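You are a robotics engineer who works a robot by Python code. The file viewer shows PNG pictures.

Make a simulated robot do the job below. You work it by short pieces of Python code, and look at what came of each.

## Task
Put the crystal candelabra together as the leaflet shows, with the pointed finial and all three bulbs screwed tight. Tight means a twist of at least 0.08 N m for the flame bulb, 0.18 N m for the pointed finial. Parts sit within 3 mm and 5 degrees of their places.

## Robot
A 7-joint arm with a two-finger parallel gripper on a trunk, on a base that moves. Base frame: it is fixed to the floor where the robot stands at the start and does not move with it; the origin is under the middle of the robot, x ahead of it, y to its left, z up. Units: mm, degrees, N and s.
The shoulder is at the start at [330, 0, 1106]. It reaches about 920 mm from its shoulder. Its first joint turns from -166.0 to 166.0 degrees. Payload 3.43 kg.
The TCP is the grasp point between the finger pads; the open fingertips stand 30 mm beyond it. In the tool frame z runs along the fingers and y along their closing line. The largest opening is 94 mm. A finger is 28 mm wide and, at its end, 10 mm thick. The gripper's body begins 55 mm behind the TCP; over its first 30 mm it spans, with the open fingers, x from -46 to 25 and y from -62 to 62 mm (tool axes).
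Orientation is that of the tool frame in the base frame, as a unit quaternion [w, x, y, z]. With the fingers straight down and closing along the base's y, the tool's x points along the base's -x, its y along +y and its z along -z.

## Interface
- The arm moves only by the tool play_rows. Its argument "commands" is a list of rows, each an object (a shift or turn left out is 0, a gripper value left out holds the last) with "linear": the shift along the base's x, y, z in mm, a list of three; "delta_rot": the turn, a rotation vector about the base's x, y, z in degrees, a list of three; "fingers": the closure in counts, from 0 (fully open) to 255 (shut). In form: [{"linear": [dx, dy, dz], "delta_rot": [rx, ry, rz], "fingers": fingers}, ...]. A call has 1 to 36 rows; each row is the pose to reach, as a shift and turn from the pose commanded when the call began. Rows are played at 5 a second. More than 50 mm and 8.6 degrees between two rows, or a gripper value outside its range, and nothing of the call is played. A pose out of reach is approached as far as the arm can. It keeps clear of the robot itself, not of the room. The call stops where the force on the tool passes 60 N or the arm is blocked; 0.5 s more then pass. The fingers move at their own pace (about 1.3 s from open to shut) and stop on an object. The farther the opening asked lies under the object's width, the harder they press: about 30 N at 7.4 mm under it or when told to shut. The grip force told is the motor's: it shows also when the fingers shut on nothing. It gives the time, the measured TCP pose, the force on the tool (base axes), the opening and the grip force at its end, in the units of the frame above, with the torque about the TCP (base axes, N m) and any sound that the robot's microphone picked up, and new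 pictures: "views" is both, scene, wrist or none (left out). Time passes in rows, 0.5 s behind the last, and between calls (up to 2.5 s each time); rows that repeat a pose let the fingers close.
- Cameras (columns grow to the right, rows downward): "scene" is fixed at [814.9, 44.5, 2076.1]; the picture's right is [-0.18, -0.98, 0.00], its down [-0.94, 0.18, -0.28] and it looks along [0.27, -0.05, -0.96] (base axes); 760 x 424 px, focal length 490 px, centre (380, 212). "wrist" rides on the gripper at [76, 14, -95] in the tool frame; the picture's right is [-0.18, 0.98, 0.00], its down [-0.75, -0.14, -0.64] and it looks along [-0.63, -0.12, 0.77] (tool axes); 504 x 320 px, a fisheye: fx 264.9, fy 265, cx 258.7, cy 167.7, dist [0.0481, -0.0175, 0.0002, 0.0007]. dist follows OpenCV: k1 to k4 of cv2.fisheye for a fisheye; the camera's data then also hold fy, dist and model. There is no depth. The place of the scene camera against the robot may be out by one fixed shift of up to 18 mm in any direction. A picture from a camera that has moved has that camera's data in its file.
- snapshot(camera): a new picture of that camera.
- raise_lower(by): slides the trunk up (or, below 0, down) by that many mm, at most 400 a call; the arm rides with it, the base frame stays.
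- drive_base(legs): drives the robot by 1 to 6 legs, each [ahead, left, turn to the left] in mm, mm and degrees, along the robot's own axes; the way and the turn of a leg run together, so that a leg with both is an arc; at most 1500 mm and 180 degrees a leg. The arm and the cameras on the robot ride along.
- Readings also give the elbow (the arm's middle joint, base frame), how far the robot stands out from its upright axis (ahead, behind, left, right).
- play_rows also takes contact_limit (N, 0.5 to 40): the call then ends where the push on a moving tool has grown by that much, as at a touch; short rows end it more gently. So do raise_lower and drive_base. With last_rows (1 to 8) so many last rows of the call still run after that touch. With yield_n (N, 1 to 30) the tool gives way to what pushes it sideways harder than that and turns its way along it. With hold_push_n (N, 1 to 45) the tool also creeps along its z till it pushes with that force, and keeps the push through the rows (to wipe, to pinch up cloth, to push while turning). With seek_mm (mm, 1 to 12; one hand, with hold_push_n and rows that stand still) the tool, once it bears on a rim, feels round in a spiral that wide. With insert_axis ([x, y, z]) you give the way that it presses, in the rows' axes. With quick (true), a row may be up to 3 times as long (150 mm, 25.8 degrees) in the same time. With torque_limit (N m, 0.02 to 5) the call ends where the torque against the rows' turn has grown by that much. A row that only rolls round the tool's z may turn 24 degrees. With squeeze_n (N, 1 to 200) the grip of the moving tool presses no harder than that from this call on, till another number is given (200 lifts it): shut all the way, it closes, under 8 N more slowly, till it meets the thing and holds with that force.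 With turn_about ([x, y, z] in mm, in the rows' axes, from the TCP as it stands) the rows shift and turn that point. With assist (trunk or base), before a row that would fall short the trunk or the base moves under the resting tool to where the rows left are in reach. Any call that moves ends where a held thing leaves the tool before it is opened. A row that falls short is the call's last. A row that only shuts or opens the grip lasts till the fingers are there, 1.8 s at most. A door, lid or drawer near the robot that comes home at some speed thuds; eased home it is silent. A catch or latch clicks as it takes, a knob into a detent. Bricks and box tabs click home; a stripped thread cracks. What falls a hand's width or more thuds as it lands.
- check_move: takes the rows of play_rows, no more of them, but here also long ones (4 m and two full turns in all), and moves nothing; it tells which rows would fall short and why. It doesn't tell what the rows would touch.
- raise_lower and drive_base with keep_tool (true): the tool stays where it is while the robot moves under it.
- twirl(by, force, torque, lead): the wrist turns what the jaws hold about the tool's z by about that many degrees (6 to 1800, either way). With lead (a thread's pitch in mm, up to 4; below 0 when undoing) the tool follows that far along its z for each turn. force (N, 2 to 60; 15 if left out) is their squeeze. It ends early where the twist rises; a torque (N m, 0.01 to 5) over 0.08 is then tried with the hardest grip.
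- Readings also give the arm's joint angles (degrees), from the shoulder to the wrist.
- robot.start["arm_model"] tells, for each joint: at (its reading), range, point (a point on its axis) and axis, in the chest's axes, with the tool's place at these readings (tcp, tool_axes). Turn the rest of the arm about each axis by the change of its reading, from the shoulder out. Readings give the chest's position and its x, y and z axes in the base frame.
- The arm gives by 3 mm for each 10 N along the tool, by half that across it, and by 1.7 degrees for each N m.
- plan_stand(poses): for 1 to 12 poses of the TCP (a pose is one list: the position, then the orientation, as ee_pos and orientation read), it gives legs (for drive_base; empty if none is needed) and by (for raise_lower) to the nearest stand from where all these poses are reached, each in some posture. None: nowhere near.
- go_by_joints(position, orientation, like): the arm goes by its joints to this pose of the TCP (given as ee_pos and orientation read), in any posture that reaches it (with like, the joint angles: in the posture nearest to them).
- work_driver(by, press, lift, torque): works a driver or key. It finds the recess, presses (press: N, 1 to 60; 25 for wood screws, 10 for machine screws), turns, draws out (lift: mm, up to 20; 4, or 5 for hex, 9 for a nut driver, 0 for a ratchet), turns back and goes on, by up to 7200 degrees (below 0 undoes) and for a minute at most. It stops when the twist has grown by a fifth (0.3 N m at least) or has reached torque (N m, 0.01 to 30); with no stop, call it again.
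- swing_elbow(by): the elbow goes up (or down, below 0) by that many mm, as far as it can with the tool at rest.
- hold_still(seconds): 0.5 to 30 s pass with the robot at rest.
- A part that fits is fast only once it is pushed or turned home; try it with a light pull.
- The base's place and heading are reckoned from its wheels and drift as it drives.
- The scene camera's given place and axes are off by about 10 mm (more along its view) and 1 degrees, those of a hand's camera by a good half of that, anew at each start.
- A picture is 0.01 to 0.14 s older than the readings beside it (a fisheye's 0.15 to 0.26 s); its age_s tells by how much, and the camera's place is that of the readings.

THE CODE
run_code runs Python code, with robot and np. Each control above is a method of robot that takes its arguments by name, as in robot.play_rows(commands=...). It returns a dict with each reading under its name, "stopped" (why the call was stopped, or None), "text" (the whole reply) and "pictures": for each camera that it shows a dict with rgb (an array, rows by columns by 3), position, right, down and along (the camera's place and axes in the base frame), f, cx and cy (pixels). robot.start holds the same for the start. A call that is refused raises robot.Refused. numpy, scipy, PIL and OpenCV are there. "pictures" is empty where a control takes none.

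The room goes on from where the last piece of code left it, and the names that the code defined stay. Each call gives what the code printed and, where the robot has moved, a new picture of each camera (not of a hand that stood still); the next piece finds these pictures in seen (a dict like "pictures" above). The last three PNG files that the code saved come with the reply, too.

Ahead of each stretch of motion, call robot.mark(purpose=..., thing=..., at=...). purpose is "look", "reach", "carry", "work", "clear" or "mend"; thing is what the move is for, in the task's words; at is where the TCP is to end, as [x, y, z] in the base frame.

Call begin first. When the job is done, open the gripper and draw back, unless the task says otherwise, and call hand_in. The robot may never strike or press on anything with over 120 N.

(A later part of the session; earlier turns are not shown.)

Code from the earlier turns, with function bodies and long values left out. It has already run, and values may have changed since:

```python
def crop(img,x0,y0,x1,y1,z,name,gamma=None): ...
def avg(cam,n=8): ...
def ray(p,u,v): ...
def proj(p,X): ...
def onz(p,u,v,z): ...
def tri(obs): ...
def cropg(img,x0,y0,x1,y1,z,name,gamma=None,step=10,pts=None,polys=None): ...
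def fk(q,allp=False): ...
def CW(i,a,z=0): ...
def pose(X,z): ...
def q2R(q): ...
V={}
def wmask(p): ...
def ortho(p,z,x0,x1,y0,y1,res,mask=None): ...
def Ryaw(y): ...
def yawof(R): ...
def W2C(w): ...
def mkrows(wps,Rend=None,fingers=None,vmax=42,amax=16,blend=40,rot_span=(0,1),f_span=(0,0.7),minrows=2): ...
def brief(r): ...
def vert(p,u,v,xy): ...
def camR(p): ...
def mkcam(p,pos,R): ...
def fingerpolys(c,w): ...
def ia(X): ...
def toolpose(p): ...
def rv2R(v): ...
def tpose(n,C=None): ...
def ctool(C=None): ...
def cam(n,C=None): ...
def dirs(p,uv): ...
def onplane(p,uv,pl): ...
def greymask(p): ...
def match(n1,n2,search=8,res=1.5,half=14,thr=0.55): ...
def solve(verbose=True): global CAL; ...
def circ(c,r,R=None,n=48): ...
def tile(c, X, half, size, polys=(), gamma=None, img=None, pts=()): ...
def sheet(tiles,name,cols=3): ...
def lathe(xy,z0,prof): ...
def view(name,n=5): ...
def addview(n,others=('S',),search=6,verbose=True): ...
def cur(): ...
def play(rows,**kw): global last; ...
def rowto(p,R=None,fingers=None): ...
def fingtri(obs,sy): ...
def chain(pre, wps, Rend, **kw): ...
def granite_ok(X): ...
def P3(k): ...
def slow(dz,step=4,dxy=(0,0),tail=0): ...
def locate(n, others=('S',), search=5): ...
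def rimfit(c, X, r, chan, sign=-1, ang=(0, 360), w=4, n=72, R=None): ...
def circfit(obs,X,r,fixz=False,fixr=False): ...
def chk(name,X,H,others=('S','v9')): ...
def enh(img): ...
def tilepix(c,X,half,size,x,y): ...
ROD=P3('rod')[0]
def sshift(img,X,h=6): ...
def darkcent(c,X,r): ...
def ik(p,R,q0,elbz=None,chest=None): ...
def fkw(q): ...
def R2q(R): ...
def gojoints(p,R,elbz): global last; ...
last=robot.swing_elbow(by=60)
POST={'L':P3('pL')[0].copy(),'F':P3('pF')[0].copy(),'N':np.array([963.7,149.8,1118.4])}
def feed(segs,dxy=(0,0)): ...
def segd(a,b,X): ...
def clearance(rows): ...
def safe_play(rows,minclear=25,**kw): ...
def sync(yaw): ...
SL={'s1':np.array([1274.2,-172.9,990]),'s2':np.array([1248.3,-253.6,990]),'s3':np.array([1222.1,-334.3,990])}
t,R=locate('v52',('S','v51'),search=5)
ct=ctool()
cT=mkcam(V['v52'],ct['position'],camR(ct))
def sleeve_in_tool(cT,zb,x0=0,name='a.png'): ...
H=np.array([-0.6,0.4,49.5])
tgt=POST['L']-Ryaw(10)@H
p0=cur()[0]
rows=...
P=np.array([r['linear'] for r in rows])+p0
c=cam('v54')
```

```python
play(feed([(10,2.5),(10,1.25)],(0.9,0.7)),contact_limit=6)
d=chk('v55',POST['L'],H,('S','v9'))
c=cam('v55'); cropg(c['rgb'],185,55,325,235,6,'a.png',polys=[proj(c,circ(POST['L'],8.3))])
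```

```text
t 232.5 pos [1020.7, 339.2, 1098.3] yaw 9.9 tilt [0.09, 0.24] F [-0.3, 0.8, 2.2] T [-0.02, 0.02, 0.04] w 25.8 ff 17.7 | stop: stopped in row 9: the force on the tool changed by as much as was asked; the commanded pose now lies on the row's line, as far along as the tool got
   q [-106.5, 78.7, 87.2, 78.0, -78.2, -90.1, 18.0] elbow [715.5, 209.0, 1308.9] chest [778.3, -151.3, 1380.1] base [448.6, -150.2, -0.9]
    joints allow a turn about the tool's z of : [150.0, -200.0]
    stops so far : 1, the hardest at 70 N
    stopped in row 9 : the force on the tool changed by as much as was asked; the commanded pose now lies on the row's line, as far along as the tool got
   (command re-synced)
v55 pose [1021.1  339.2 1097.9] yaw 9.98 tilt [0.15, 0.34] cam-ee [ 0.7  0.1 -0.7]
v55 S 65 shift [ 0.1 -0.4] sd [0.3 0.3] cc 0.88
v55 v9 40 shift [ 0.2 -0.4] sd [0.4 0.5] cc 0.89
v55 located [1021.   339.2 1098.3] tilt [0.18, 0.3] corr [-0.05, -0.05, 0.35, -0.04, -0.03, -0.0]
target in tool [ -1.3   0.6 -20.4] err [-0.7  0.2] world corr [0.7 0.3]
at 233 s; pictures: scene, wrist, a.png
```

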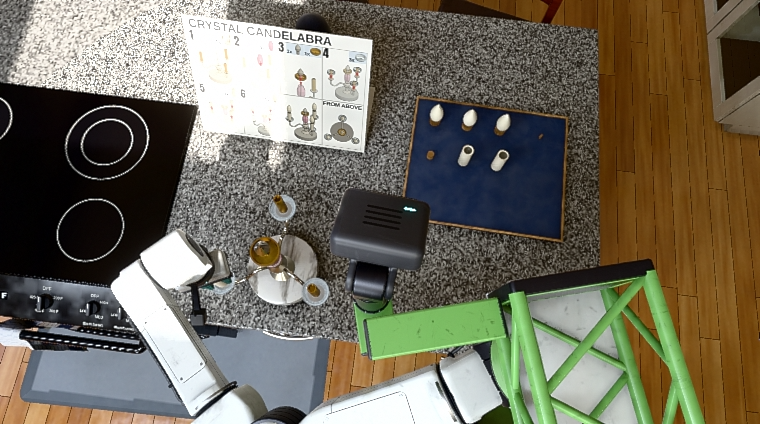

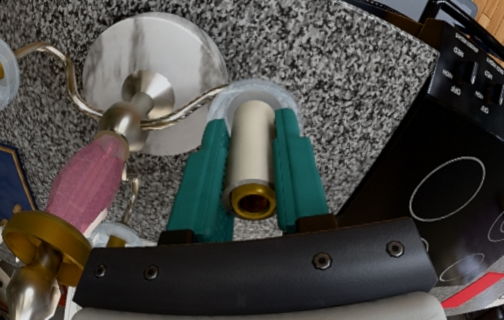

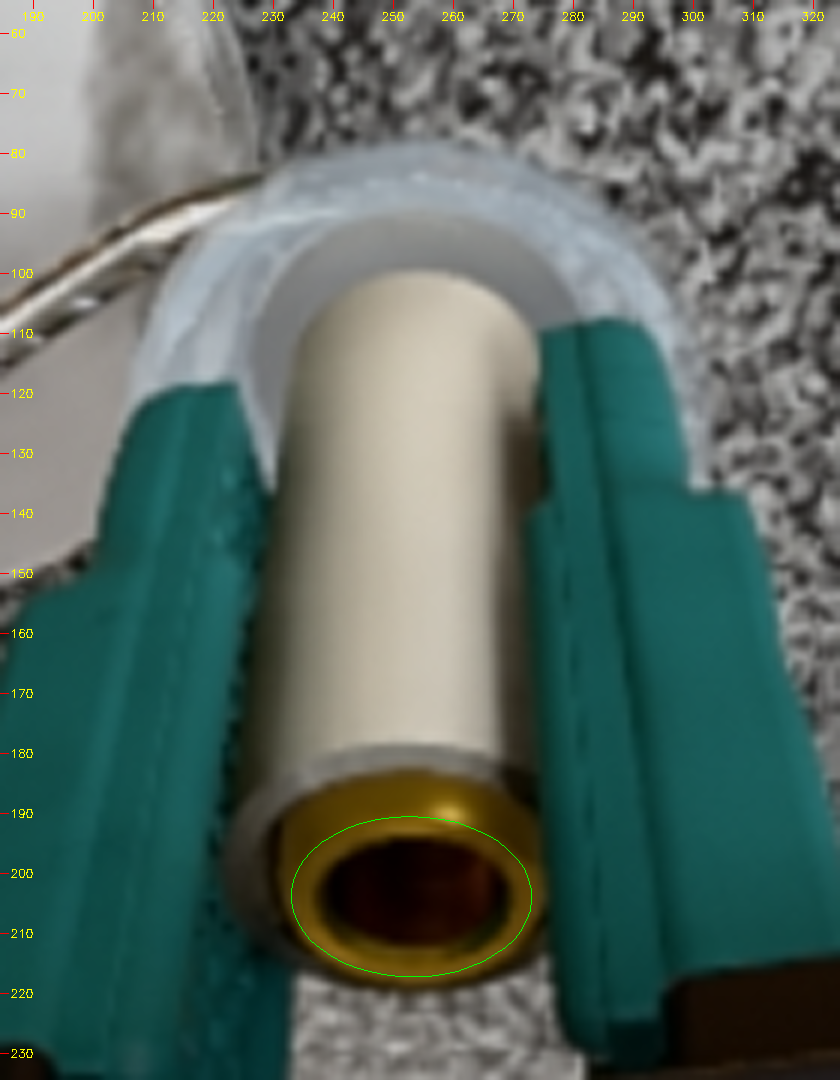

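```python
import warnings; warnings.simplefilter('ignore')
SL['s2']=np.array([1249,-254.3,990]); SL['s3']=np.array([1222.5,-334.6,990])
sync(10)
robot.mark(purpose='clear',thing='candle sleeve',at=[1021,339,1200])
play([{'fingers':W2C(50)}])
g=np.r_[SL['s2'][:2],971.5]; p0=cur()[0]
rows=mkrows([[p0[0],p0[1],1245],[1150,250,1245],[1205,0,1210],[g[0],g[1],1110],g],Ryaw(35),blend=[(50,40),70,80,(90,70)],rot_span=(0.3,0.85),vmax=46,amax=10)
robot.mark(purpose='reach',thing='candle sleeve',at=g.tolist())
safe_play(rows)
view('v56'); t,R=locate('v56',('S','v37'),search=6)
Hb,Ht=sleeve_in_tool(mkcam(V['v56'],ct['position'],camR(ct)),t[2]-922)
```

```text
t 233.5 pos [1020.9, 338.9, 1099.2] yaw 9.9 tilt [0.09, 0.24] F [0.3, -0.3, -0.1] T [0.0, 0.0, -0.01] w 49.4 ff 0.0 | stop: None
   q [-106.6, 78.6, 87.2, 78.2, -78.2, -90.1, 17.9] elbow [715.5, 209.0, 1308.9] chest [778.3, -151.2, 1380.2] base [448.6, -150.2, -0.9]
    mean force : [0.12, 0.38, 0.77]
    joints allow a turn about the tool's z of : [150.0, -200.0]
    stops so far : 1, the hardest at 70 N
   cmd [1021.   339.2 1098.3] meas-cmd [-0.1 -0.3  0.9]
arm clearance (65, 'fin', 15) end elbow [1048.3    9.3 1179.9] q [-38.  57.  84.  87. -56. -93. -82.]
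25 every row is in reach
t 239.3 pos [1251.5, -255.9, 972.1] yaw 34.8 tilt [0.04, 0.25] F [0.4, -0.1, -0.7] T [-0.02, 0.03, 0.04] w 49.4 ff 0.0 | stop: None
   q [-37.4, 64.8, 93.3, 86.0, -64.8, -85.5, -86.2] elbow [1067.5, 18.9, 1222.3] chest [778.4, -151.4, 1380.2] base [448.6, -150.2, -0.9]
    joints allow a turn about the tool's z of : [260.0, -110.0]
    stops so far : 1, the hardest at 70 N
   cmd [1249.  -254.3  971.5] meas-cmd [ 2.5 -1.6  0.6]
v56 pose [1251.1 -256.3  972.3] yaw 34.86 tilt [-0.0, 0.25] cam-ee [-0.7 -0.8  0.3]
v56 S 29 shift [-1.2 -2.3] sd [0.3 1.3] cc 0.77
v56 v37 22 shift [-1. -2.] sd [0.2 0.5] cc 0.84
v56 located [1250.5 -256.6  971.7] tilt [0.04, 0.29] corr [-0.65, -0.28, -0.6, 0.04, -0.04, 0.03]
bottom [ 0.4  2.5 49.7 13.1] 0.12 top [  1.1   2.8 -18.8  13.1] 0.18
at 239 s; pictures: scene, wrist, a.png
```

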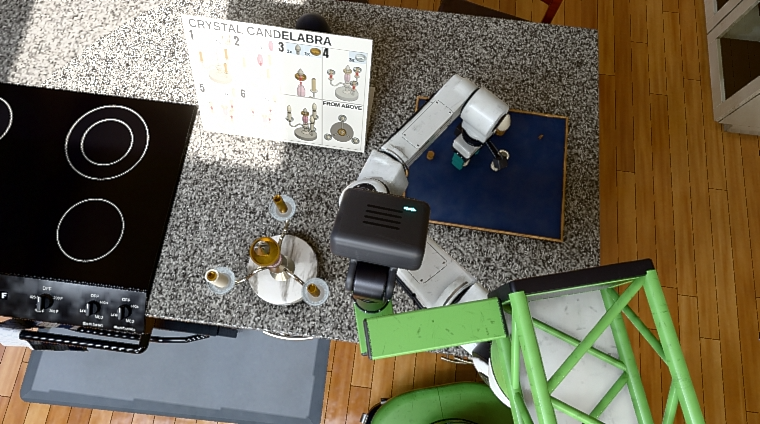

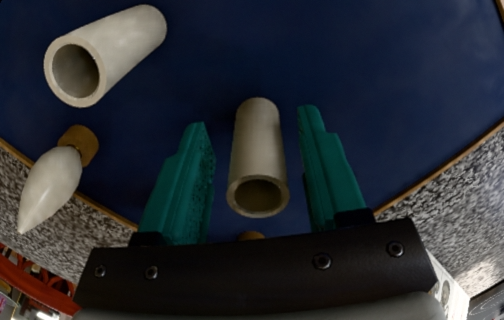

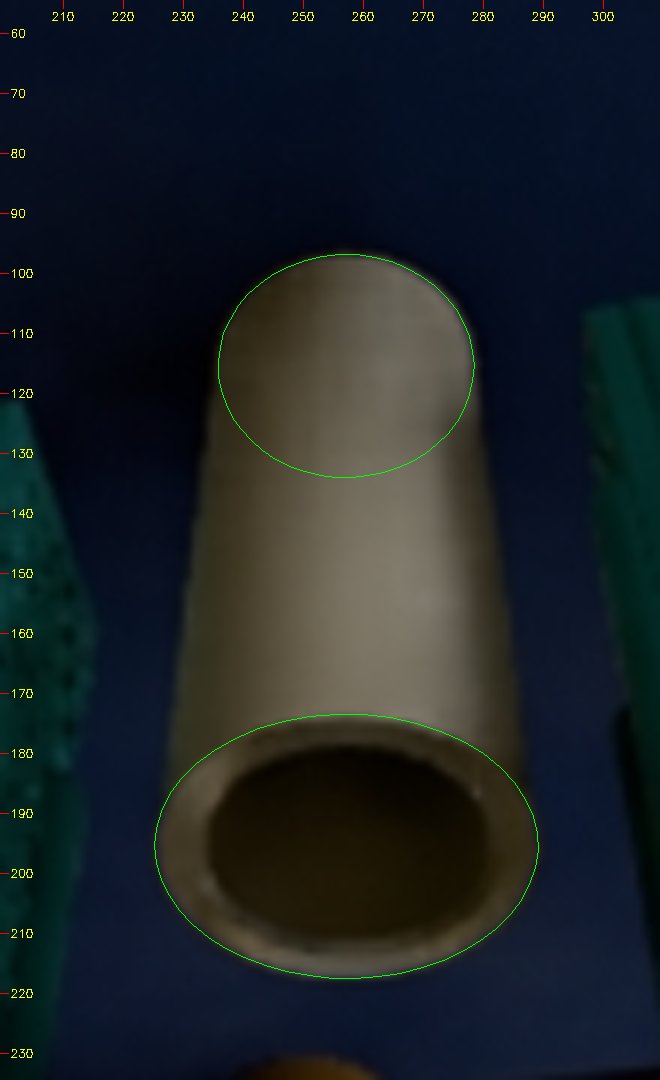

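```python
def grip_centered(Hb,Ht,R,gain=0.6,yc=0.4):
    e=(Hb[:2]+Ht[:2])/2-[0,yc]; d=gain*(R@np.r_[e,0]); row={'linear':[round(float(d[0]),2),round(float(d[1]),2),0]}
    return play([row,dict(row,fingers=255)] if np.linalg.norm(e)>0.7 else [{'fingers':255}])
grip_centered(Hb,Ht,R)
view('v57'); t,R=locate('v57',('S','v56'),search=5); zb=t[2]-922
Hb,Ht=sleeve_in_tool(mkcam(V['v57'],ct['position'],camR(ct)),zb)
assert 23<last['gripper_width']<28
H=np.array([Hb[0]+0.1,0.4,zb])
tgt=POST['F']-Ryaw(73)@H; tgt[2]=1176; p0=cur()[0]
rows=chain([{'linear':[0,0,z]} for z in (2,6,11,16,21)],[[p0[0],p0[1],1130],[1195,-20,1215],[tgt[0],tgt[1],1230],tgt],Ryaw(73),blend=[(70,100),90,(70,32)],rot_span=(0.15,0.8),vmax=46,amax=9)
robot.mark(purpose='carry',thing='candle sleeve',at=[tgt[0],tgt[1],1098])
safe_play(rows)
d=chk('v58',POST['F'],H,('S','v9'))
c=cam('v58'); cropg(c['rgb'],195,30,315,230,5,'b.png',polys=[proj(c,circ(POST['F']-[0,0,z],8.9)) for z in (0,35,71)])
Hb,Ht=sleeve_in_tool(mkcam(V['v58'],ct['position'],camR(ct)),zb)
```

```text
t 241.1 pos [1248.4, -254.0, 971.8] yaw 34.9 tilt [0.07, 0.14] F [-0.2, -0.1, -0.6] T [-0.01, 0.03, 0.0] w 24.7 ff 17.5 | stop: None
   q [-37.7, 64.7, 93.4, 86.3, -64.7, -85.5, -86.2] elbow [1069.1, 18.4, 1220.4] chest [778.5, -151.4, 1380.2] base [448.6, -150.2, -0.9]
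    joints allow a turn about the tool's z of : [260.0, -110.0]
    stops so far : 1, the hardest at 70 N
   cmd [1247.9 -253.5  971.5] meas-cmd [ 0.5 -0.5  0.3]
v57 pose [1249.8 -254.7  971.5] yaw 34.90 tilt [-0.03, 0.23] cam-ee [ 2.7 -1.4 -0.6]
v57 S 26 shift [-1.2 -2.1] sd [0.4 1. ] cc 0.78
v57 v56 41 shift [-1.  -0.6] sd [0.3 0.5] cc 0.94
v57 located [1249.1 -255.1  971.1] tilt [0.03, 0.25] corr [-0.65, -0.37, -0.39, 0.02, -0.06, 0.05]
bottom [-0.6  0.2 49.1 13.1] 0.17 top [ -0.2   0.8 -19.4  13.1] 1.28
arm clearance (89, 'fin', 13) end elbow [ 835.2  211.1 1314.6] q [ -88.   78.   76.   88.  -78. -103.  -71.]
24 every row is in reach
t 246.5 pos [1157.7, 194.4, 1176.0] yaw 72.8 tilt [-0.12, -0.23] F [0.2, 0.1, -0.3] T [-0.01, -0.04, -0.01] w 24.7 ff 17.6 | stop: None
   q [-88.4, 82.0, 80.5, 87.4, -81.6, -99.2, -71.3] elbow [830.5, 214.7, 1334.6] chest [777.7, -152.0, 1379.6] base [448.6, -150.1, -0.9]
    joints allow a turn about the tool's z of : [50.0, -100.0]
    stops so far : 1, the hardest at 70 N
   cmd [1158.3  194.3 1176. ] meas-cmd [-0.6  0.1  0. ]
v58 pose [1157.4  194.7 1174.8] yaw 72.76 tilt [-0.0, -0.13] cam-ee [-0.7  0.5 -2.4]
v58 S 52 shift [-0.2 -0.6] sd [0.2 0.1] cc 0.90
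v58 v9 23 shift [-0.1 -0.5] sd [0.1 0.2] cc 0.91
v58 located [1157.4  194.1 1175.1] tilt [-0.1, -0.14] corr [0.06, -0.51, 0.33, -0.01, 0.09, -0.02]
target in tool [-1.  -0.4 57.2] err [-0.5 -0.8] world corr [0.9 0.2]
bottom [-0.6  0.1 49.1 13.1] 0.37 top [ -0.5   0.4 -19.4  13.1] 0.15
at 246 s; pictures: scene, wrist, b.png, a.png
```

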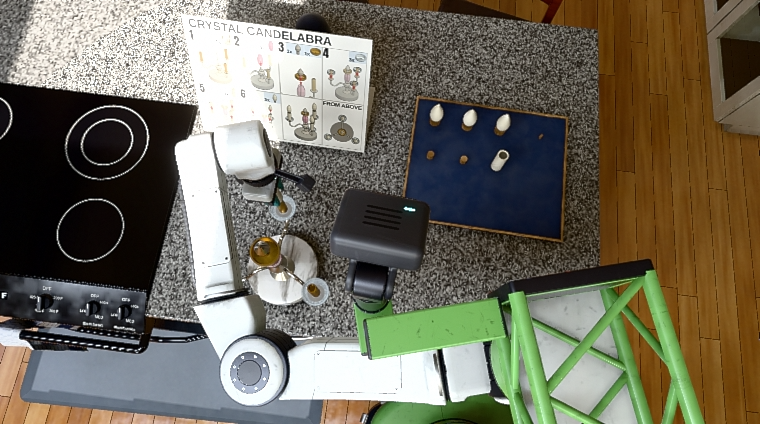

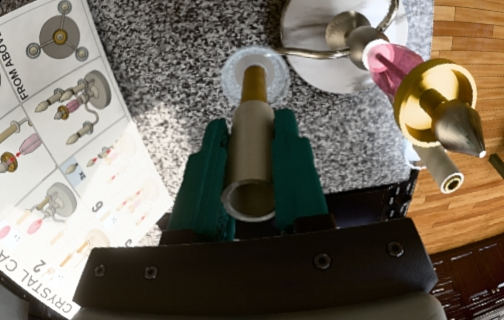

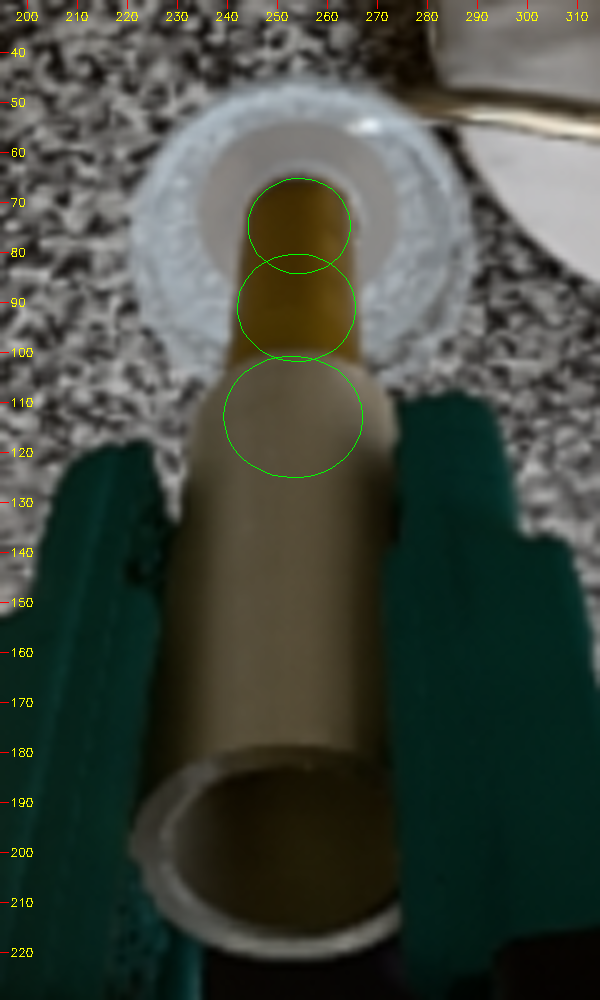

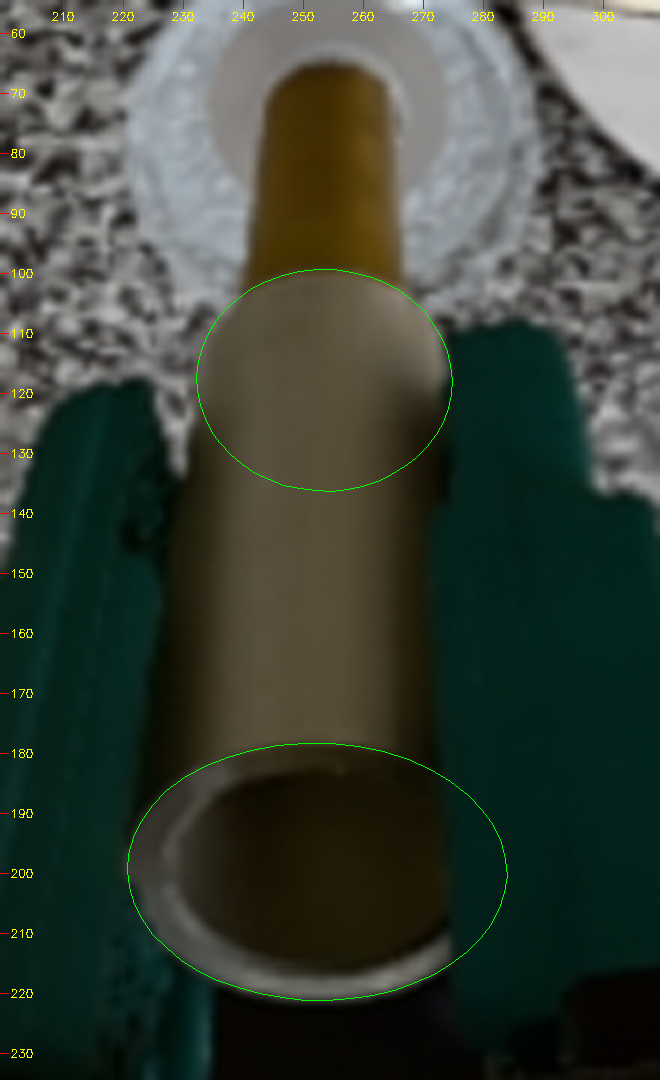

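```python
play(feed([(14,2),(59,4.9),(12,1.3)],(0.2,0.0)),contact_limit=7)
d=chk('v59',POST['F'],H,('S','v9'))
c=cam('v59'); cropg(c['rgb'],185,55,325,235,5,'a.png',polys=[proj(c,circ(POST['F'],8.3))])
```

```text
t 252.2 pos [1159.2, 193.4, 1098.5] yaw 72.8 tilt [-0.02, -0.16] F [-4.9, -1.1, 1.2] T [0.01, -0.07, 0.0] w 24.7 ff 17.7 | stop: stopped in row 26: the force on the tool changed by as much as was asked; the commanded pose now lies on the row's line, as far along as the tool got
   q [-88.8, 75.6, 85.2, 86.2, -75.4, -93.7, -69.9] elbow [829.6, 207.4, 1292.6] chest [778.0, -152.8, 1379.3] base [448.6, -150.1, -0.9]
    joints allow a turn about the tool's z of : [230.0, -110.0]
    stops so far : 1, the hardest at 70 N
    stopped in row 26 : the force on the tool changed by as much as was asked; the commanded pose now lies on the row's line, as far along as the tool got
   (command re-synced)
v59 pose [1159.1  194.2 1098. ] yaw 72.81 tilt [0.01, -0.17] cam-ee [-0.1  1.6 -1.1]
v59 S 43 shift [-0.7 -0.3] sd [0.4 0.2] cc 0.91
v59 v9 20 shift [-0.4 -0.1] sd [0.4 0.2] cc 0.88
v59 located [1158.7  193.8 1098. ] tilt [-0.05, -0.09] corr [-0.48, -0.41, 0.08, 0.08, 0.06, -0.09]
target in tool [ -0.8   0.9 -19.9] err [-0.3  0.5] world corr [-0.4  0.4]
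at 252 s; pictures: scene, wrist, a.png
```

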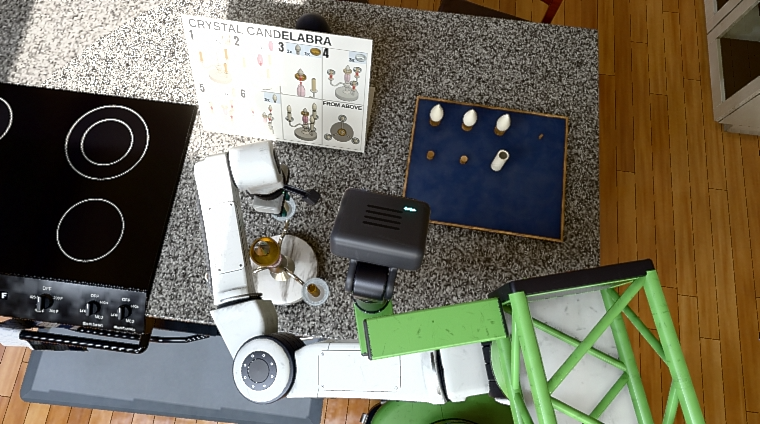

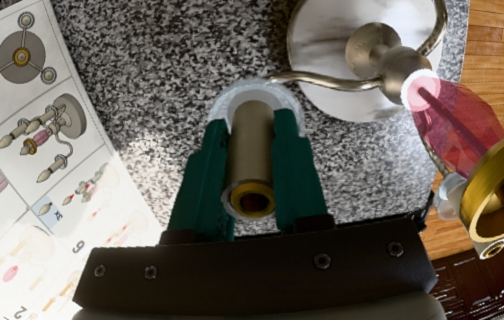

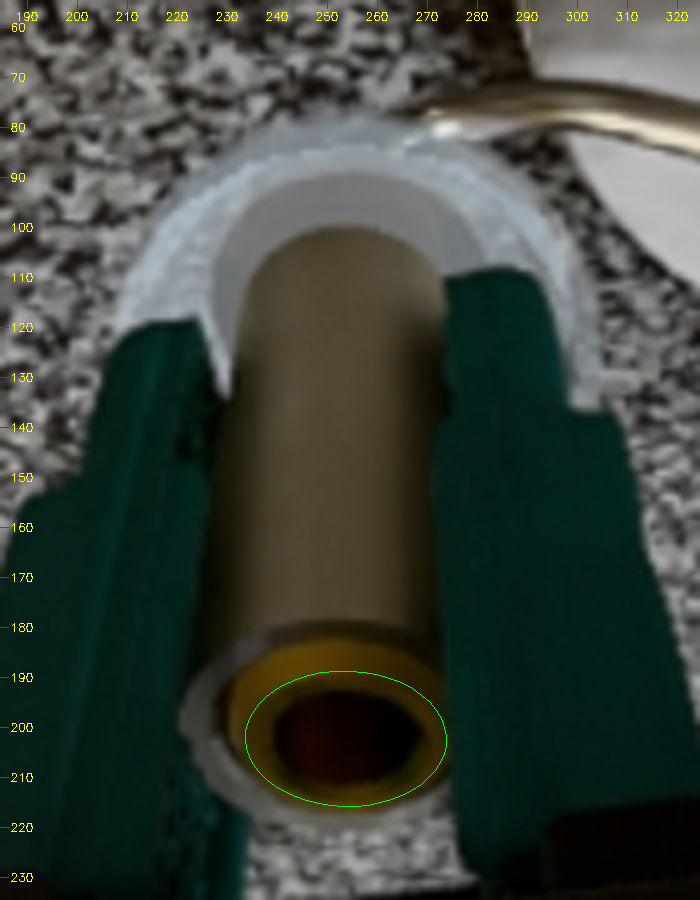

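```python
sync(73)
robot.mark(purpose='clear',thing='candle sleeve',at=[1158,194,1200])
play([{'fingers':W2C(50)}])
g=np.r_[SL['s3'][:2],971.5]; p0=cur()[0]
rows=mkrows([[p0[0],p0[1],1215],[1195,0,1205],[g[0],g[1],1110],g],Ryaw(43),blend=[(45,60),70,(90,70)],rot_span=(0.3,0.85),vmax=46,amax=10)
robot.mark(purpose='reach',thing='candle sleeve',at=g.tolist())
safe_play(rows)
view('v60'); t,R=locate('v60',('S','v37'),search=6)
Hb,Ht=sleeve_in_tool(mkcam(V['v60'],ct['position'],camR(ct)),t[2]-922)
```

```text
t 253.4 pos [1159.4, 193.7, 1098.2] yaw 72.8 tilt [-0.02, -0.16] F [0.1, -0.1, 0.1] T [-0.02, 0.01, -0.02] w 49.8 ff 0.1 | stop: None
   q [-88.8, 75.6, 85.2, 86.2, -75.4, -93.7, -69.9] elbow [828.4, 206.8, 1292.5] chest [778.2, -152.7, 1379.3] base [448.6, -150.1, -0.9]
    mean force : [-0.54, -0.5, 0.03]
    joints allow a turn about the tool's z of : [230.0, -110.0]
    stops so far : 1, the hardest at 70 N
   cmd [1158.7  193.8 1098. ] meas-cmd [ 0.7 -0.1  0.2]
arm clearance (70, 'fin', 0) end elbow [1091.1  -33.6 1216. ] q [ -28.   64.   93.   87.  -64.  -86. -104.]
22 every row is in reach
t 258.2 pos [1224.0, -333.8, 971.1] yaw 43.1 tilt [-0.45, 0.19] F [0.4, 1.0, 0.2] T [-0.03, -0.03, 0.01] w 49.8 ff 0.0 | stop: None
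   q [-27.5, 66.3, 95.3, 85.8, -66.7, -83.8, -104.8] elbow [1099.4, -32.9, 1225.2] chest [778.3, -152.9, 1379.2] base [448.6, -150.2, -0.9]
    joints allow a turn about the tool's z of : [280.0, -90.0]
    stops so far : 1, the hardest at 70 N
   cmd [1222.5 -334.6  971.5] meas-cmd [ 1.5  0.8 -0.4]
v60 pose [1224.  -333.7  970.5] yaw 43.10 tilt [-0.23, 0.25] cam-ee [-0.1  0.2 -1.2]
v60 S 27 shift [-0.1 -0.2] sd [0.8 0.6] cc 0.79
v60 v37 21 shift [-0.1  0.3] sd [0.6 0.7] cc 0.80
v60 located [1223.7 -334.6  971.2] tilt [-0.23, 0.26] corr [-0.24, -0.91, 0.65, 0.01, 0.0, 0.02]
bottom [ 2.1  1.1 49.2 13.1] 0.11 top [  3.    1.1 -19.3  13.1] 0.14
at 258 s; pictures: scene, wrist, a.png
```

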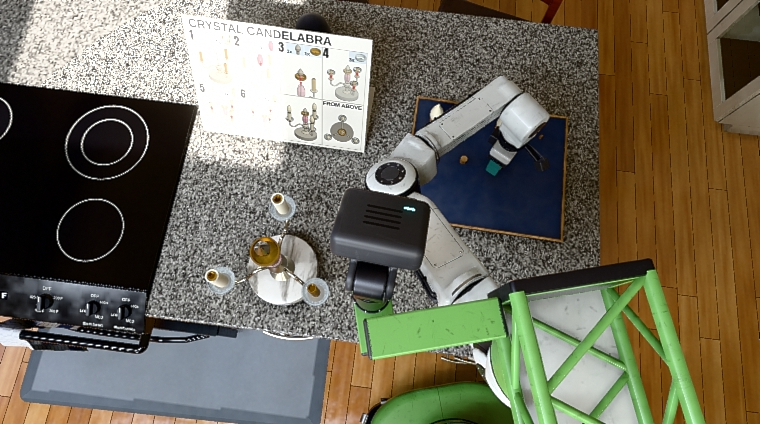

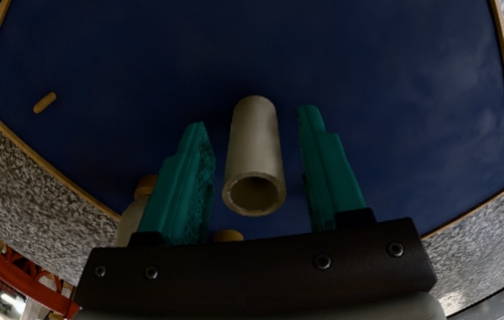

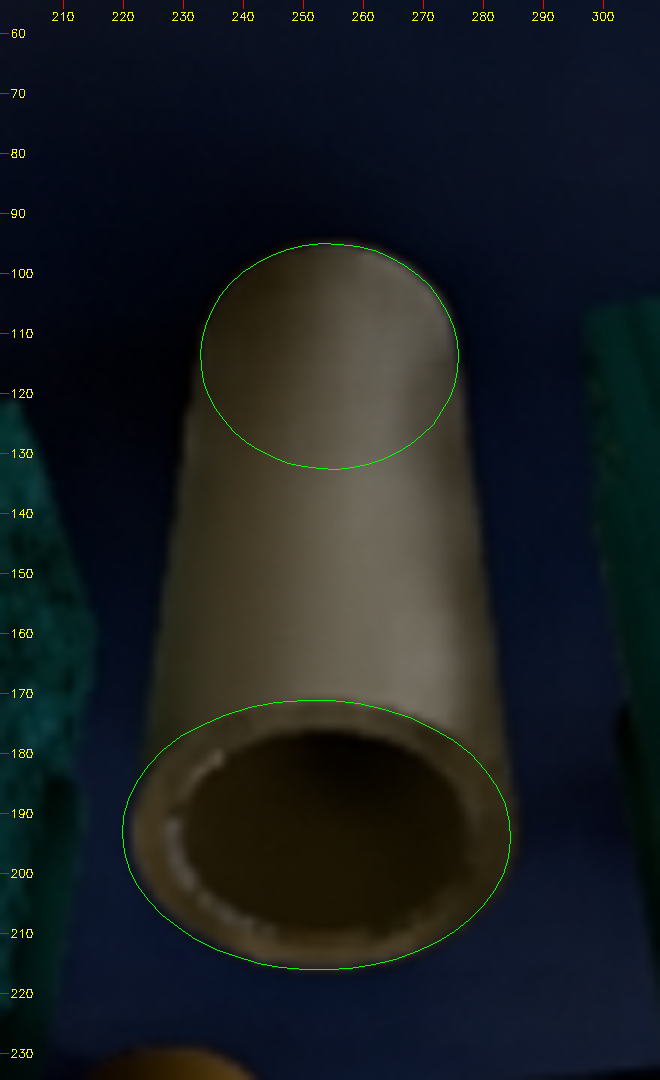

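```python
grip_centered(Hb,Ht,R)
view('v61'); t,R=locate('v61',('S','v60'),search=5); zb=t[2]-922
Hb,Ht=sleeve_in_tool(mkcam(V['v61'],ct['position'],camR(ct)),zb)
assert 23<last['gripper_width']<28
H=np.array([Hb[0]+0.1,0.4,zb])
tgt=POST['N']-Ryaw(43)@H; tgt[2]=1176; p0=cur()[0]
rows=chain([{'linear':[0,0,z]} for z in (2,6,11,16,21)],[[p0[0],p0[1],1130],[1135,-60,1215],[tgt[0],tgt[1],1230],tgt],Ryaw(43),blend=[(70,100),100,(70,32)],vmax=46,amax=9)
robot.mark(purpose='carry',thing='candle sleeve',at=[tgt[0],tgt[1],1098])
safe_play(rows)
d=chk('v62',POST['N'],H,('S','v9'))
c=cam('v62'); cropg(c['rgb'],195,30,315,230,5,'b.png',polys=[proj(c,circ(POST['N']-[0,0,z],8.9)) for z in (0,35,71)])
Hb,Ht=sleeve_in_tool(mkcam(V['v62'],ct['position'],camR(ct)),zb)
```

```text
t 259.9 pos [1222.1, -335.1, 970.6] yaw 43.1 tilt [-0.45, 0.19] F [-0.3, 0.0, -1.1] T [0.03, 0.05, -0.01] w 25.5 ff 17.1 | stop: None
   q [-27.3, 66.8, 96.1, 86.1, -67.3, -83.2, -105.5] elbow [1099.9, -36.8, 1230.8] chest [778.0, -152.0, 1379.5] base [448.6, -150.2, -0.9]
    joints allow a turn about the tool's z of : [280.0, -90.0]
    stops so far : 1, the hardest at 70 N
   cmd [1221.1 -335.4  971.5] meas-cmd [ 1.   0.3 -0.9]
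v61 pose [1222.6 -335.3  970.4] yaw 43.13 tilt [-0.34, 0.33] cam-ee [ 0.9 -0.4 -0.3]
v61 S 28 shift [-0.3 -1.9] sd [1. 1.] cc 0.78
v61 v60 55 shift [-0.1 -0.8] sd [0.8 0.9] cc 0.91
v61 located [1221.6 -335.8  970.8] tilt [-0.23, 0.28] corr [-0.95, -0.43, 0.41, -0.06, -0.1, -0.08]
bottom [-0.5  0.3 48.8 13.1] 0.11 top [  0.3   0.2 -19.7  13.1] 0.45
arm clearance (97, 'fin', 14) end elbow [ 648.2  186.1 1291.1] q [-118.   75.   79.  121.  -82. -107.  -45.]
26 every row is in reach
t 265.6 pos [964.7, 148.6, 1175.4] yaw 43.1 tilt [-0.19, 0.17] F [0.2, 1.1, 0.1] T [0.01, 0.0, -0.04] w 25.2 ff 17.1 | stop: None
   q [-118.9, 86.0, 87.9, 121.2, -87.5, -94.0, -46.1] elbow [637.8, 190.9, 1361.4] chest [779.3, -151.2, 1385.4] base [448.6, -150.2, -0.9]
    joints allow a turn about the tool's z of : [210.0, -120.0]
    stops so far : 1, the hardest at 70 N
   cmd [ 963.7  149.2 1176. ] meas-cmd [ 1.  -0.6 -0.6]
v62 pose [ 964.5  148.8 1174.9] yaw 43.07 tilt [-0.18, 0.14] cam-ee [-0.4  0.4 -1.1]
v62 S 140 shift [-1.2 -0.9] sd [0.3 0.3] cc 0.89
v62 v9 97 shift [-1. -1.] sd [0.2 0.5] cc 0.94
v62 located [ 963.1  148.2 1175.6] tilt [-0.18, 0.13] corr [-1.45, -0.63, 0.75, -0.01, 0.01, -0.04]
target in tool [-1.6  0.5 57.2] err [-1.2  0.1] world corr [0.8 0.9]
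bottom [-0.7  0.5 48.8 13.1] 0.21 top [ -0.3  -1.2 -19.7  13.1] 1.09
at 266 s; pictures: scene, wrist, b.png, a.png
```

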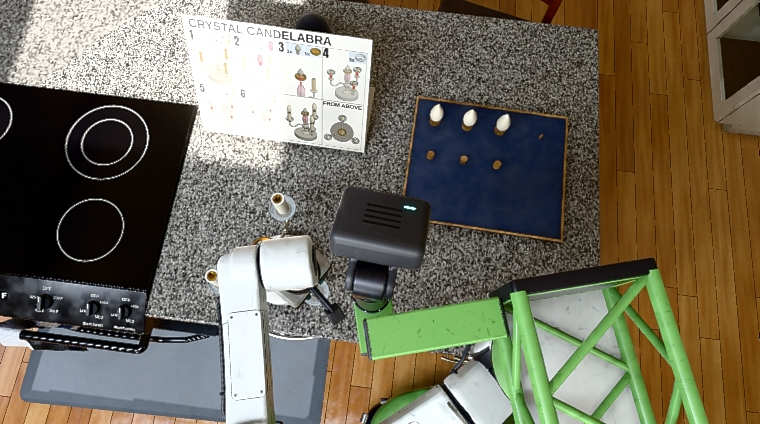

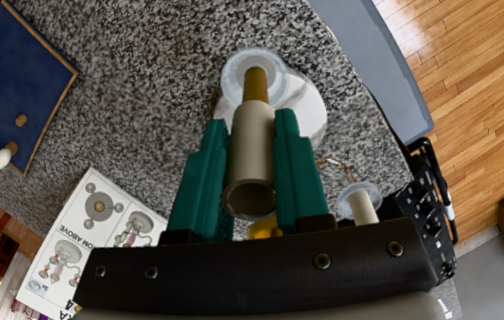

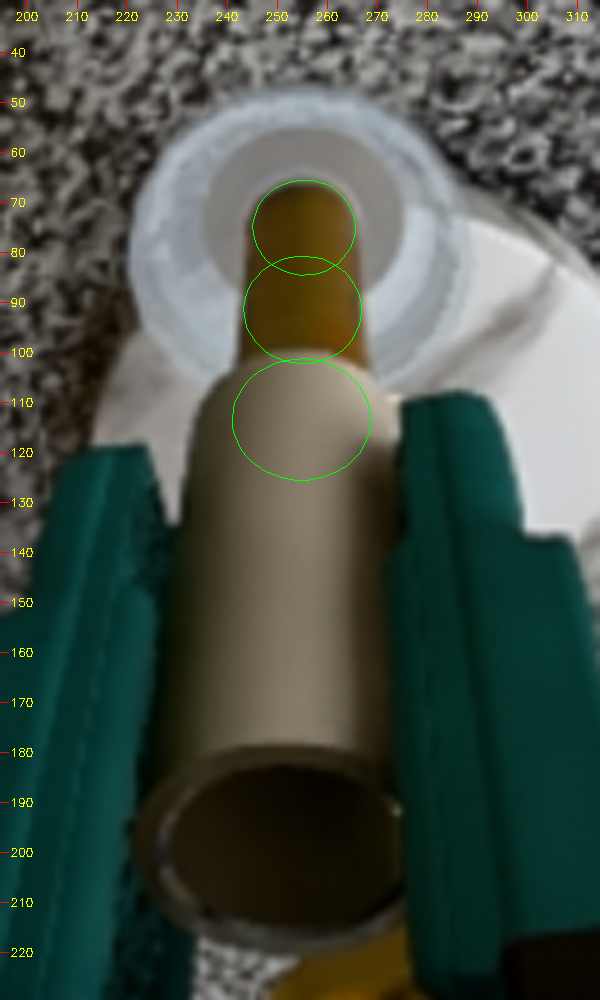

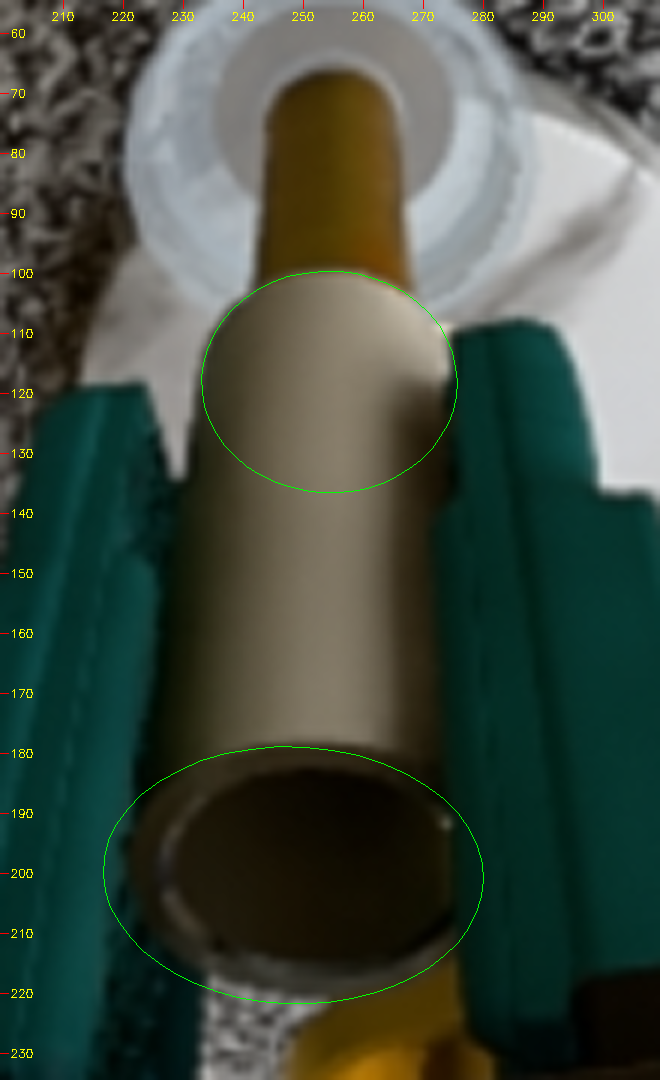

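```python
play(feed([(14,2),(59,4.9),(12,1.3)],(0.4,0.5)),contact_limit=7)
d=chk('v63',POST['N'],H,('S','v9'))
c=cam('v63'); cropg(c['rgb'],185,55,325,235,5,'a.png',polys=[proj(c,circ(POST['N'],8.3))])
B={'b3':tri([(cam('v2'),398.5,42),(cam('v1'),261.5,184),(cam('S'),507.8,113.8),(cam('v37'),94,192),(cam('v56'),20,233)]),
   'b1':tri([(cam('S'),438.8,104),(cam('v37'),223.5,224),(cam('v9'),20,172.5)]),
   'b2':tri([(cam('S'),473.2,109),(cam('v1'),307,188),(cam('v5b'),473,16)])}
print(B); B={k:v[0] for k,v in B.items()}
prof=[(14,0),(14,16),(7,24),(13,35),(16,48),(13,65),(2,84)]
ts=[tile(cam(n),B[k]-[0,0,42],48,500,lathe(B[k],922,prof) if o else [],gamma=.7) for o in (0,1) for k,n in (('b3','v56'),('b3','v3'),('b1','v37'))]
sheet(ts,'b.png')
```

```text
t 271.1 pos [963.5, 149.8, 1098.2] yaw 43.1 tilt [-0.21, -0.08] F [-1.8, -4.3, 1.6] T [-0.05, -0.02, 0.01] w 25.2 ff 17.4 | stop: stopped in row 25: the force on the tool changed by as much as was asked; the commanded pose now lies on the row's line, as far along as the tool got
   q [-119.5, 80.1, 96.8, 119.3, -78.1, -89.1, -44.5] elbow [637.8, 181.1, 1315.0] chest [779.2, -152.0, 1384.3] base [448.6, -150.1, -0.9]
    joints allow a turn about the tool's z of : [220.0, -130.0]
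    stops so far : 1, the hardest at 70 N
    stopped in row 25 : the force on the tool changed by as much as was asked; the commanded pose now lies on the row's line, as far along as the tool got
   (command re-synced)
v63 pose [ 964.5  150.  1097.9] yaw 43.11 tilt [-0.18, -0.09] cam-ee [ 1.9  0.3 -0.6]
v63 S 124 shift [-0.7  0.2] sd [0.6 0.2] cc 0.90
v63 v9 82 shift [-0.7  0.1] sd [0.5 0.1] cc 0.95
v63 located [ 964.2  150.  1097.7] tilt [-0.14, 0.02] corr [-0.22, -0.01, -0.25, 0.11, -0.04, -0.07]
target in tool [  0.5   0.3 -20.7] err [ 0.9 -0.1] world corr [-0.6 -0.7]
{'b3': (array([1318.5, -367.1, 1005.9]), [0.54, 1.44, 0.89, 0.44, 0.48]), 'b1': (array([1372. , -204. , 1006.2]), [3.02, 3.32, 1.22]), 'b2': (array([1344.5, -286.8, 1006.9]), [0.96, 1.67, 1.09])}
at 271 s; pictures: scene, wrist, a.png, b.png
```

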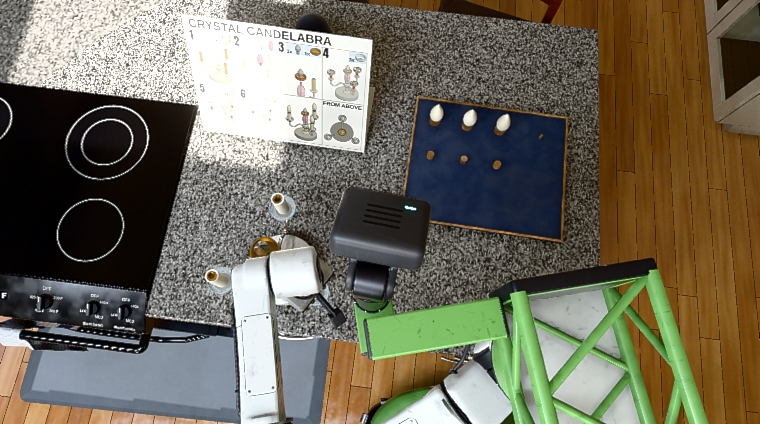

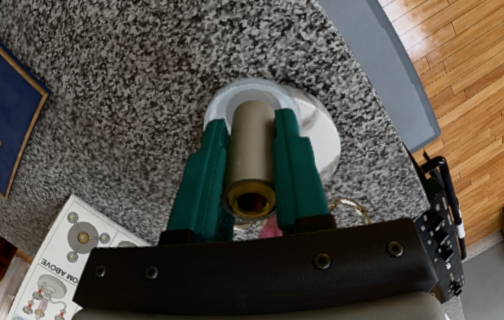

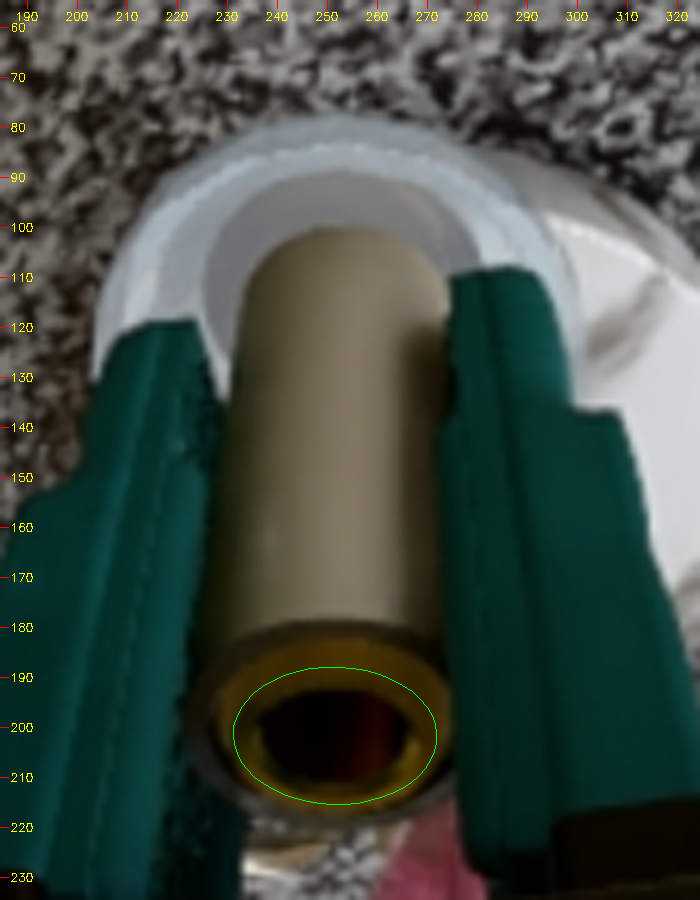

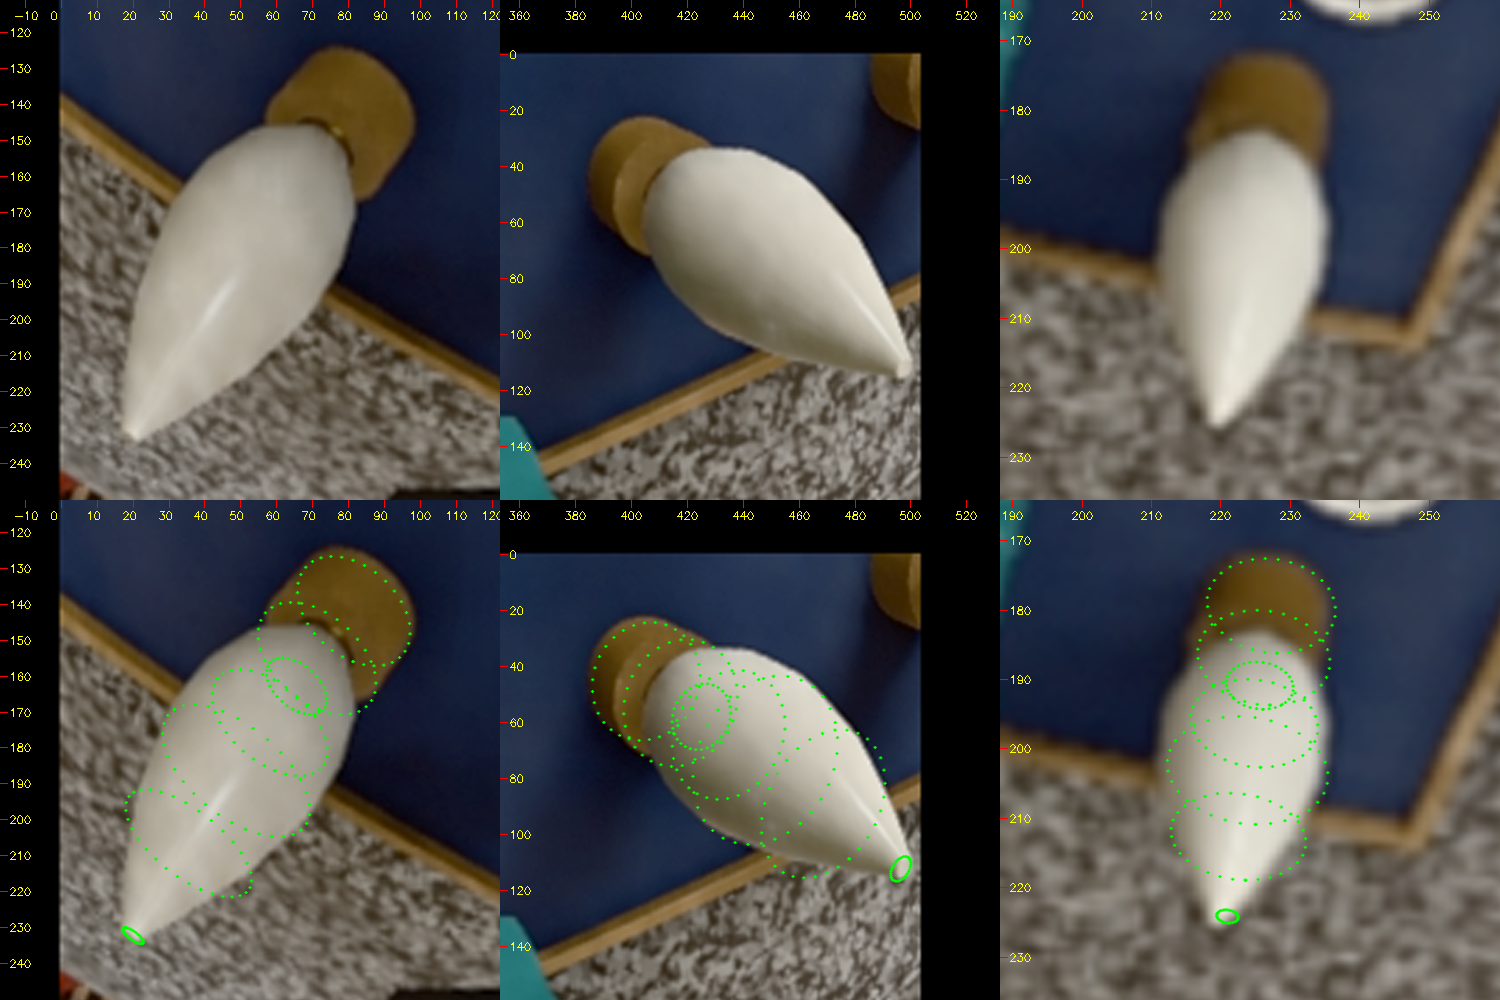

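```python
for n in ('v56','v3'):
    c=cam(n); a=c['rgb'].astype(float); m=((a[...,2]/(a[...,0]+1)>0.55)&(a[...,0]>=a[...,2]-3)&(a.mean(2)>28)); out=[]
    for h in range(12,84,4):
        rr=[r for r in np.arange(2,22,.25) if all(0<=u<503 and m[int(round(v)),int(round(u))] for u,v in proj(c,circ([*B['b3'][:2],922+h],r)))]
        out.append((h,float(max(rr)) if rr else None))
    print(n,out)
B['b1']=tri([(cam('S'),438.8,104),(cam('v37'),219.5,224.5),(cam('v9'),20,172.5)]); print(B['b1']); B['b1']=B['b1'][0]
sync(43)
robot.mark(purpose='clear',thing='candle sleeve',at=[964,150,1200])
play([{'fingers':W2C(56)}])
g=np.r_[B['b1'][:2],972]; p0=cur()[0]
rows=mkrows([[p0[0],p0[1],1205],[1135,-80,1195],[g[0],g[1],1120],g],Ryaw(10),blend=[(40,60),100,(90,70)],rot_span=(0.3,0.85),vmax=46,amax=10)
robot.mark(purpose='reach',thing='flame bulb',at=g.tolist())
safe_play(rows,minclear=35)
view('v64'); t,R=locate('v64',('S','v37'),search=6)
c=cam('v64'); cropg(c['rgb'],200,85,310,245,6,'a.png',polys=[proj(c,p_) for p_ in lathe(g,922,[(14.5,0),(14.5,12),(16.5,40),(2,84)])],gamma=.7)
```

```text
v56 [(12, 3.0), (16, 7.25), (20, 10.25), (24, 13.0), (28, 14.25), (32, 15.0), (36, 16.0), (40, 15.75), (44, 16.25), (48, 16.5), (52, 15.0), (56, 15.0), (60, 16.75), (64, 20.5), (68, 19.0), (72, 21.75), (76, 19.5), (80, 16.75)]
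v3 [(12, 4.5), (16, 7.0), (20, 8.5), (24, 9.25), (28, 10.25), (32, 11.0), (36, 10.5), (40, 9.75), (44, 10.0), (48, 9.25), (52, 9.5), (56, 9.75), (60, 11.5), (64, 10.75), (68, 9.25), (72, 8.25), (76, 6.5), (80, 5.25)]
(array([1374. , -206.9, 1004.5]), [0.53, 0.82, 0.85])
t 272.8 pos [963.6, 149.9, 1097.8] yaw 43.1 tilt [-0.15, 0.06] F [-0.2, 0.4, 0.2] T [-0.01, 0.01, 0.0] w 56.4 ff 0.0 | stop: None
   q [-119.5, 80.1, 96.8, 119.4, -78.0, -89.1, -44.5] elbow [635.1, 183.3, 1313.5] chest [779.3, -151.8, 1384.3] base [448.6, -150.1, -0.9]
    mean force : [-0.23, -0.52, 0.43]
    joints allow a turn about the tool's z of : [220.0, -130.0]
    stops so far : 1, the hardest at 70 N
   cmd [ 964.2  150.  1097.7] meas-cmd [-0.6 -0.1  0.1]
arm clearance (99, 'fin', 11) end elbow [1106.3  -29.4 1254.3] q [-28.  69.  89.  53. -73. -78. -38.]
22 every row is in reach
t 277.6 pos [1373.1, -205.3, 971.3] yaw 10.1 tilt [-0.13, 0.22] F [-1.0, -0.1, -0.2] T [0.01, 0.03, 0.04] w 56.4 ff 0.0 | stop: None
   q [-27.7, 69.7, 90.0, 53.4, -73.3, -78.2, -38.6] elbow [1106.3, -30.2, 1255.0] chest [779.5, -151.9, 1384.4] base [448.6, -150.2, -0.9]
    joints allow a turn about the tool's z of : [210.0, -140.0]
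    stops so far : 1, the hardest at 70 N
   cmd [1374.  -206.9  972. ] meas-cmd [-0.9  1.6 -0.7]
v64 pose [1372.7 -205.4  971.2] yaw 10.10 tilt [-0.19, 0.19] cam-ee [-0.8 -0.1 -0.3]
v64 S 18 shift [ 1.1 -1.3] sd [0.3 0.2] cc 0.89
v64 v37 7 shift [ 0.6 -1. ] sd [0.2 0.3] cc 0.88
v64 located [1373.2 -206.1  971.3] tilt [-0.18, 0.17] corr [0.5, -0.77, 0.12, -0.02, -0.01, 0.05]
at 278 s; pictures: scene, wrist, a.png
```

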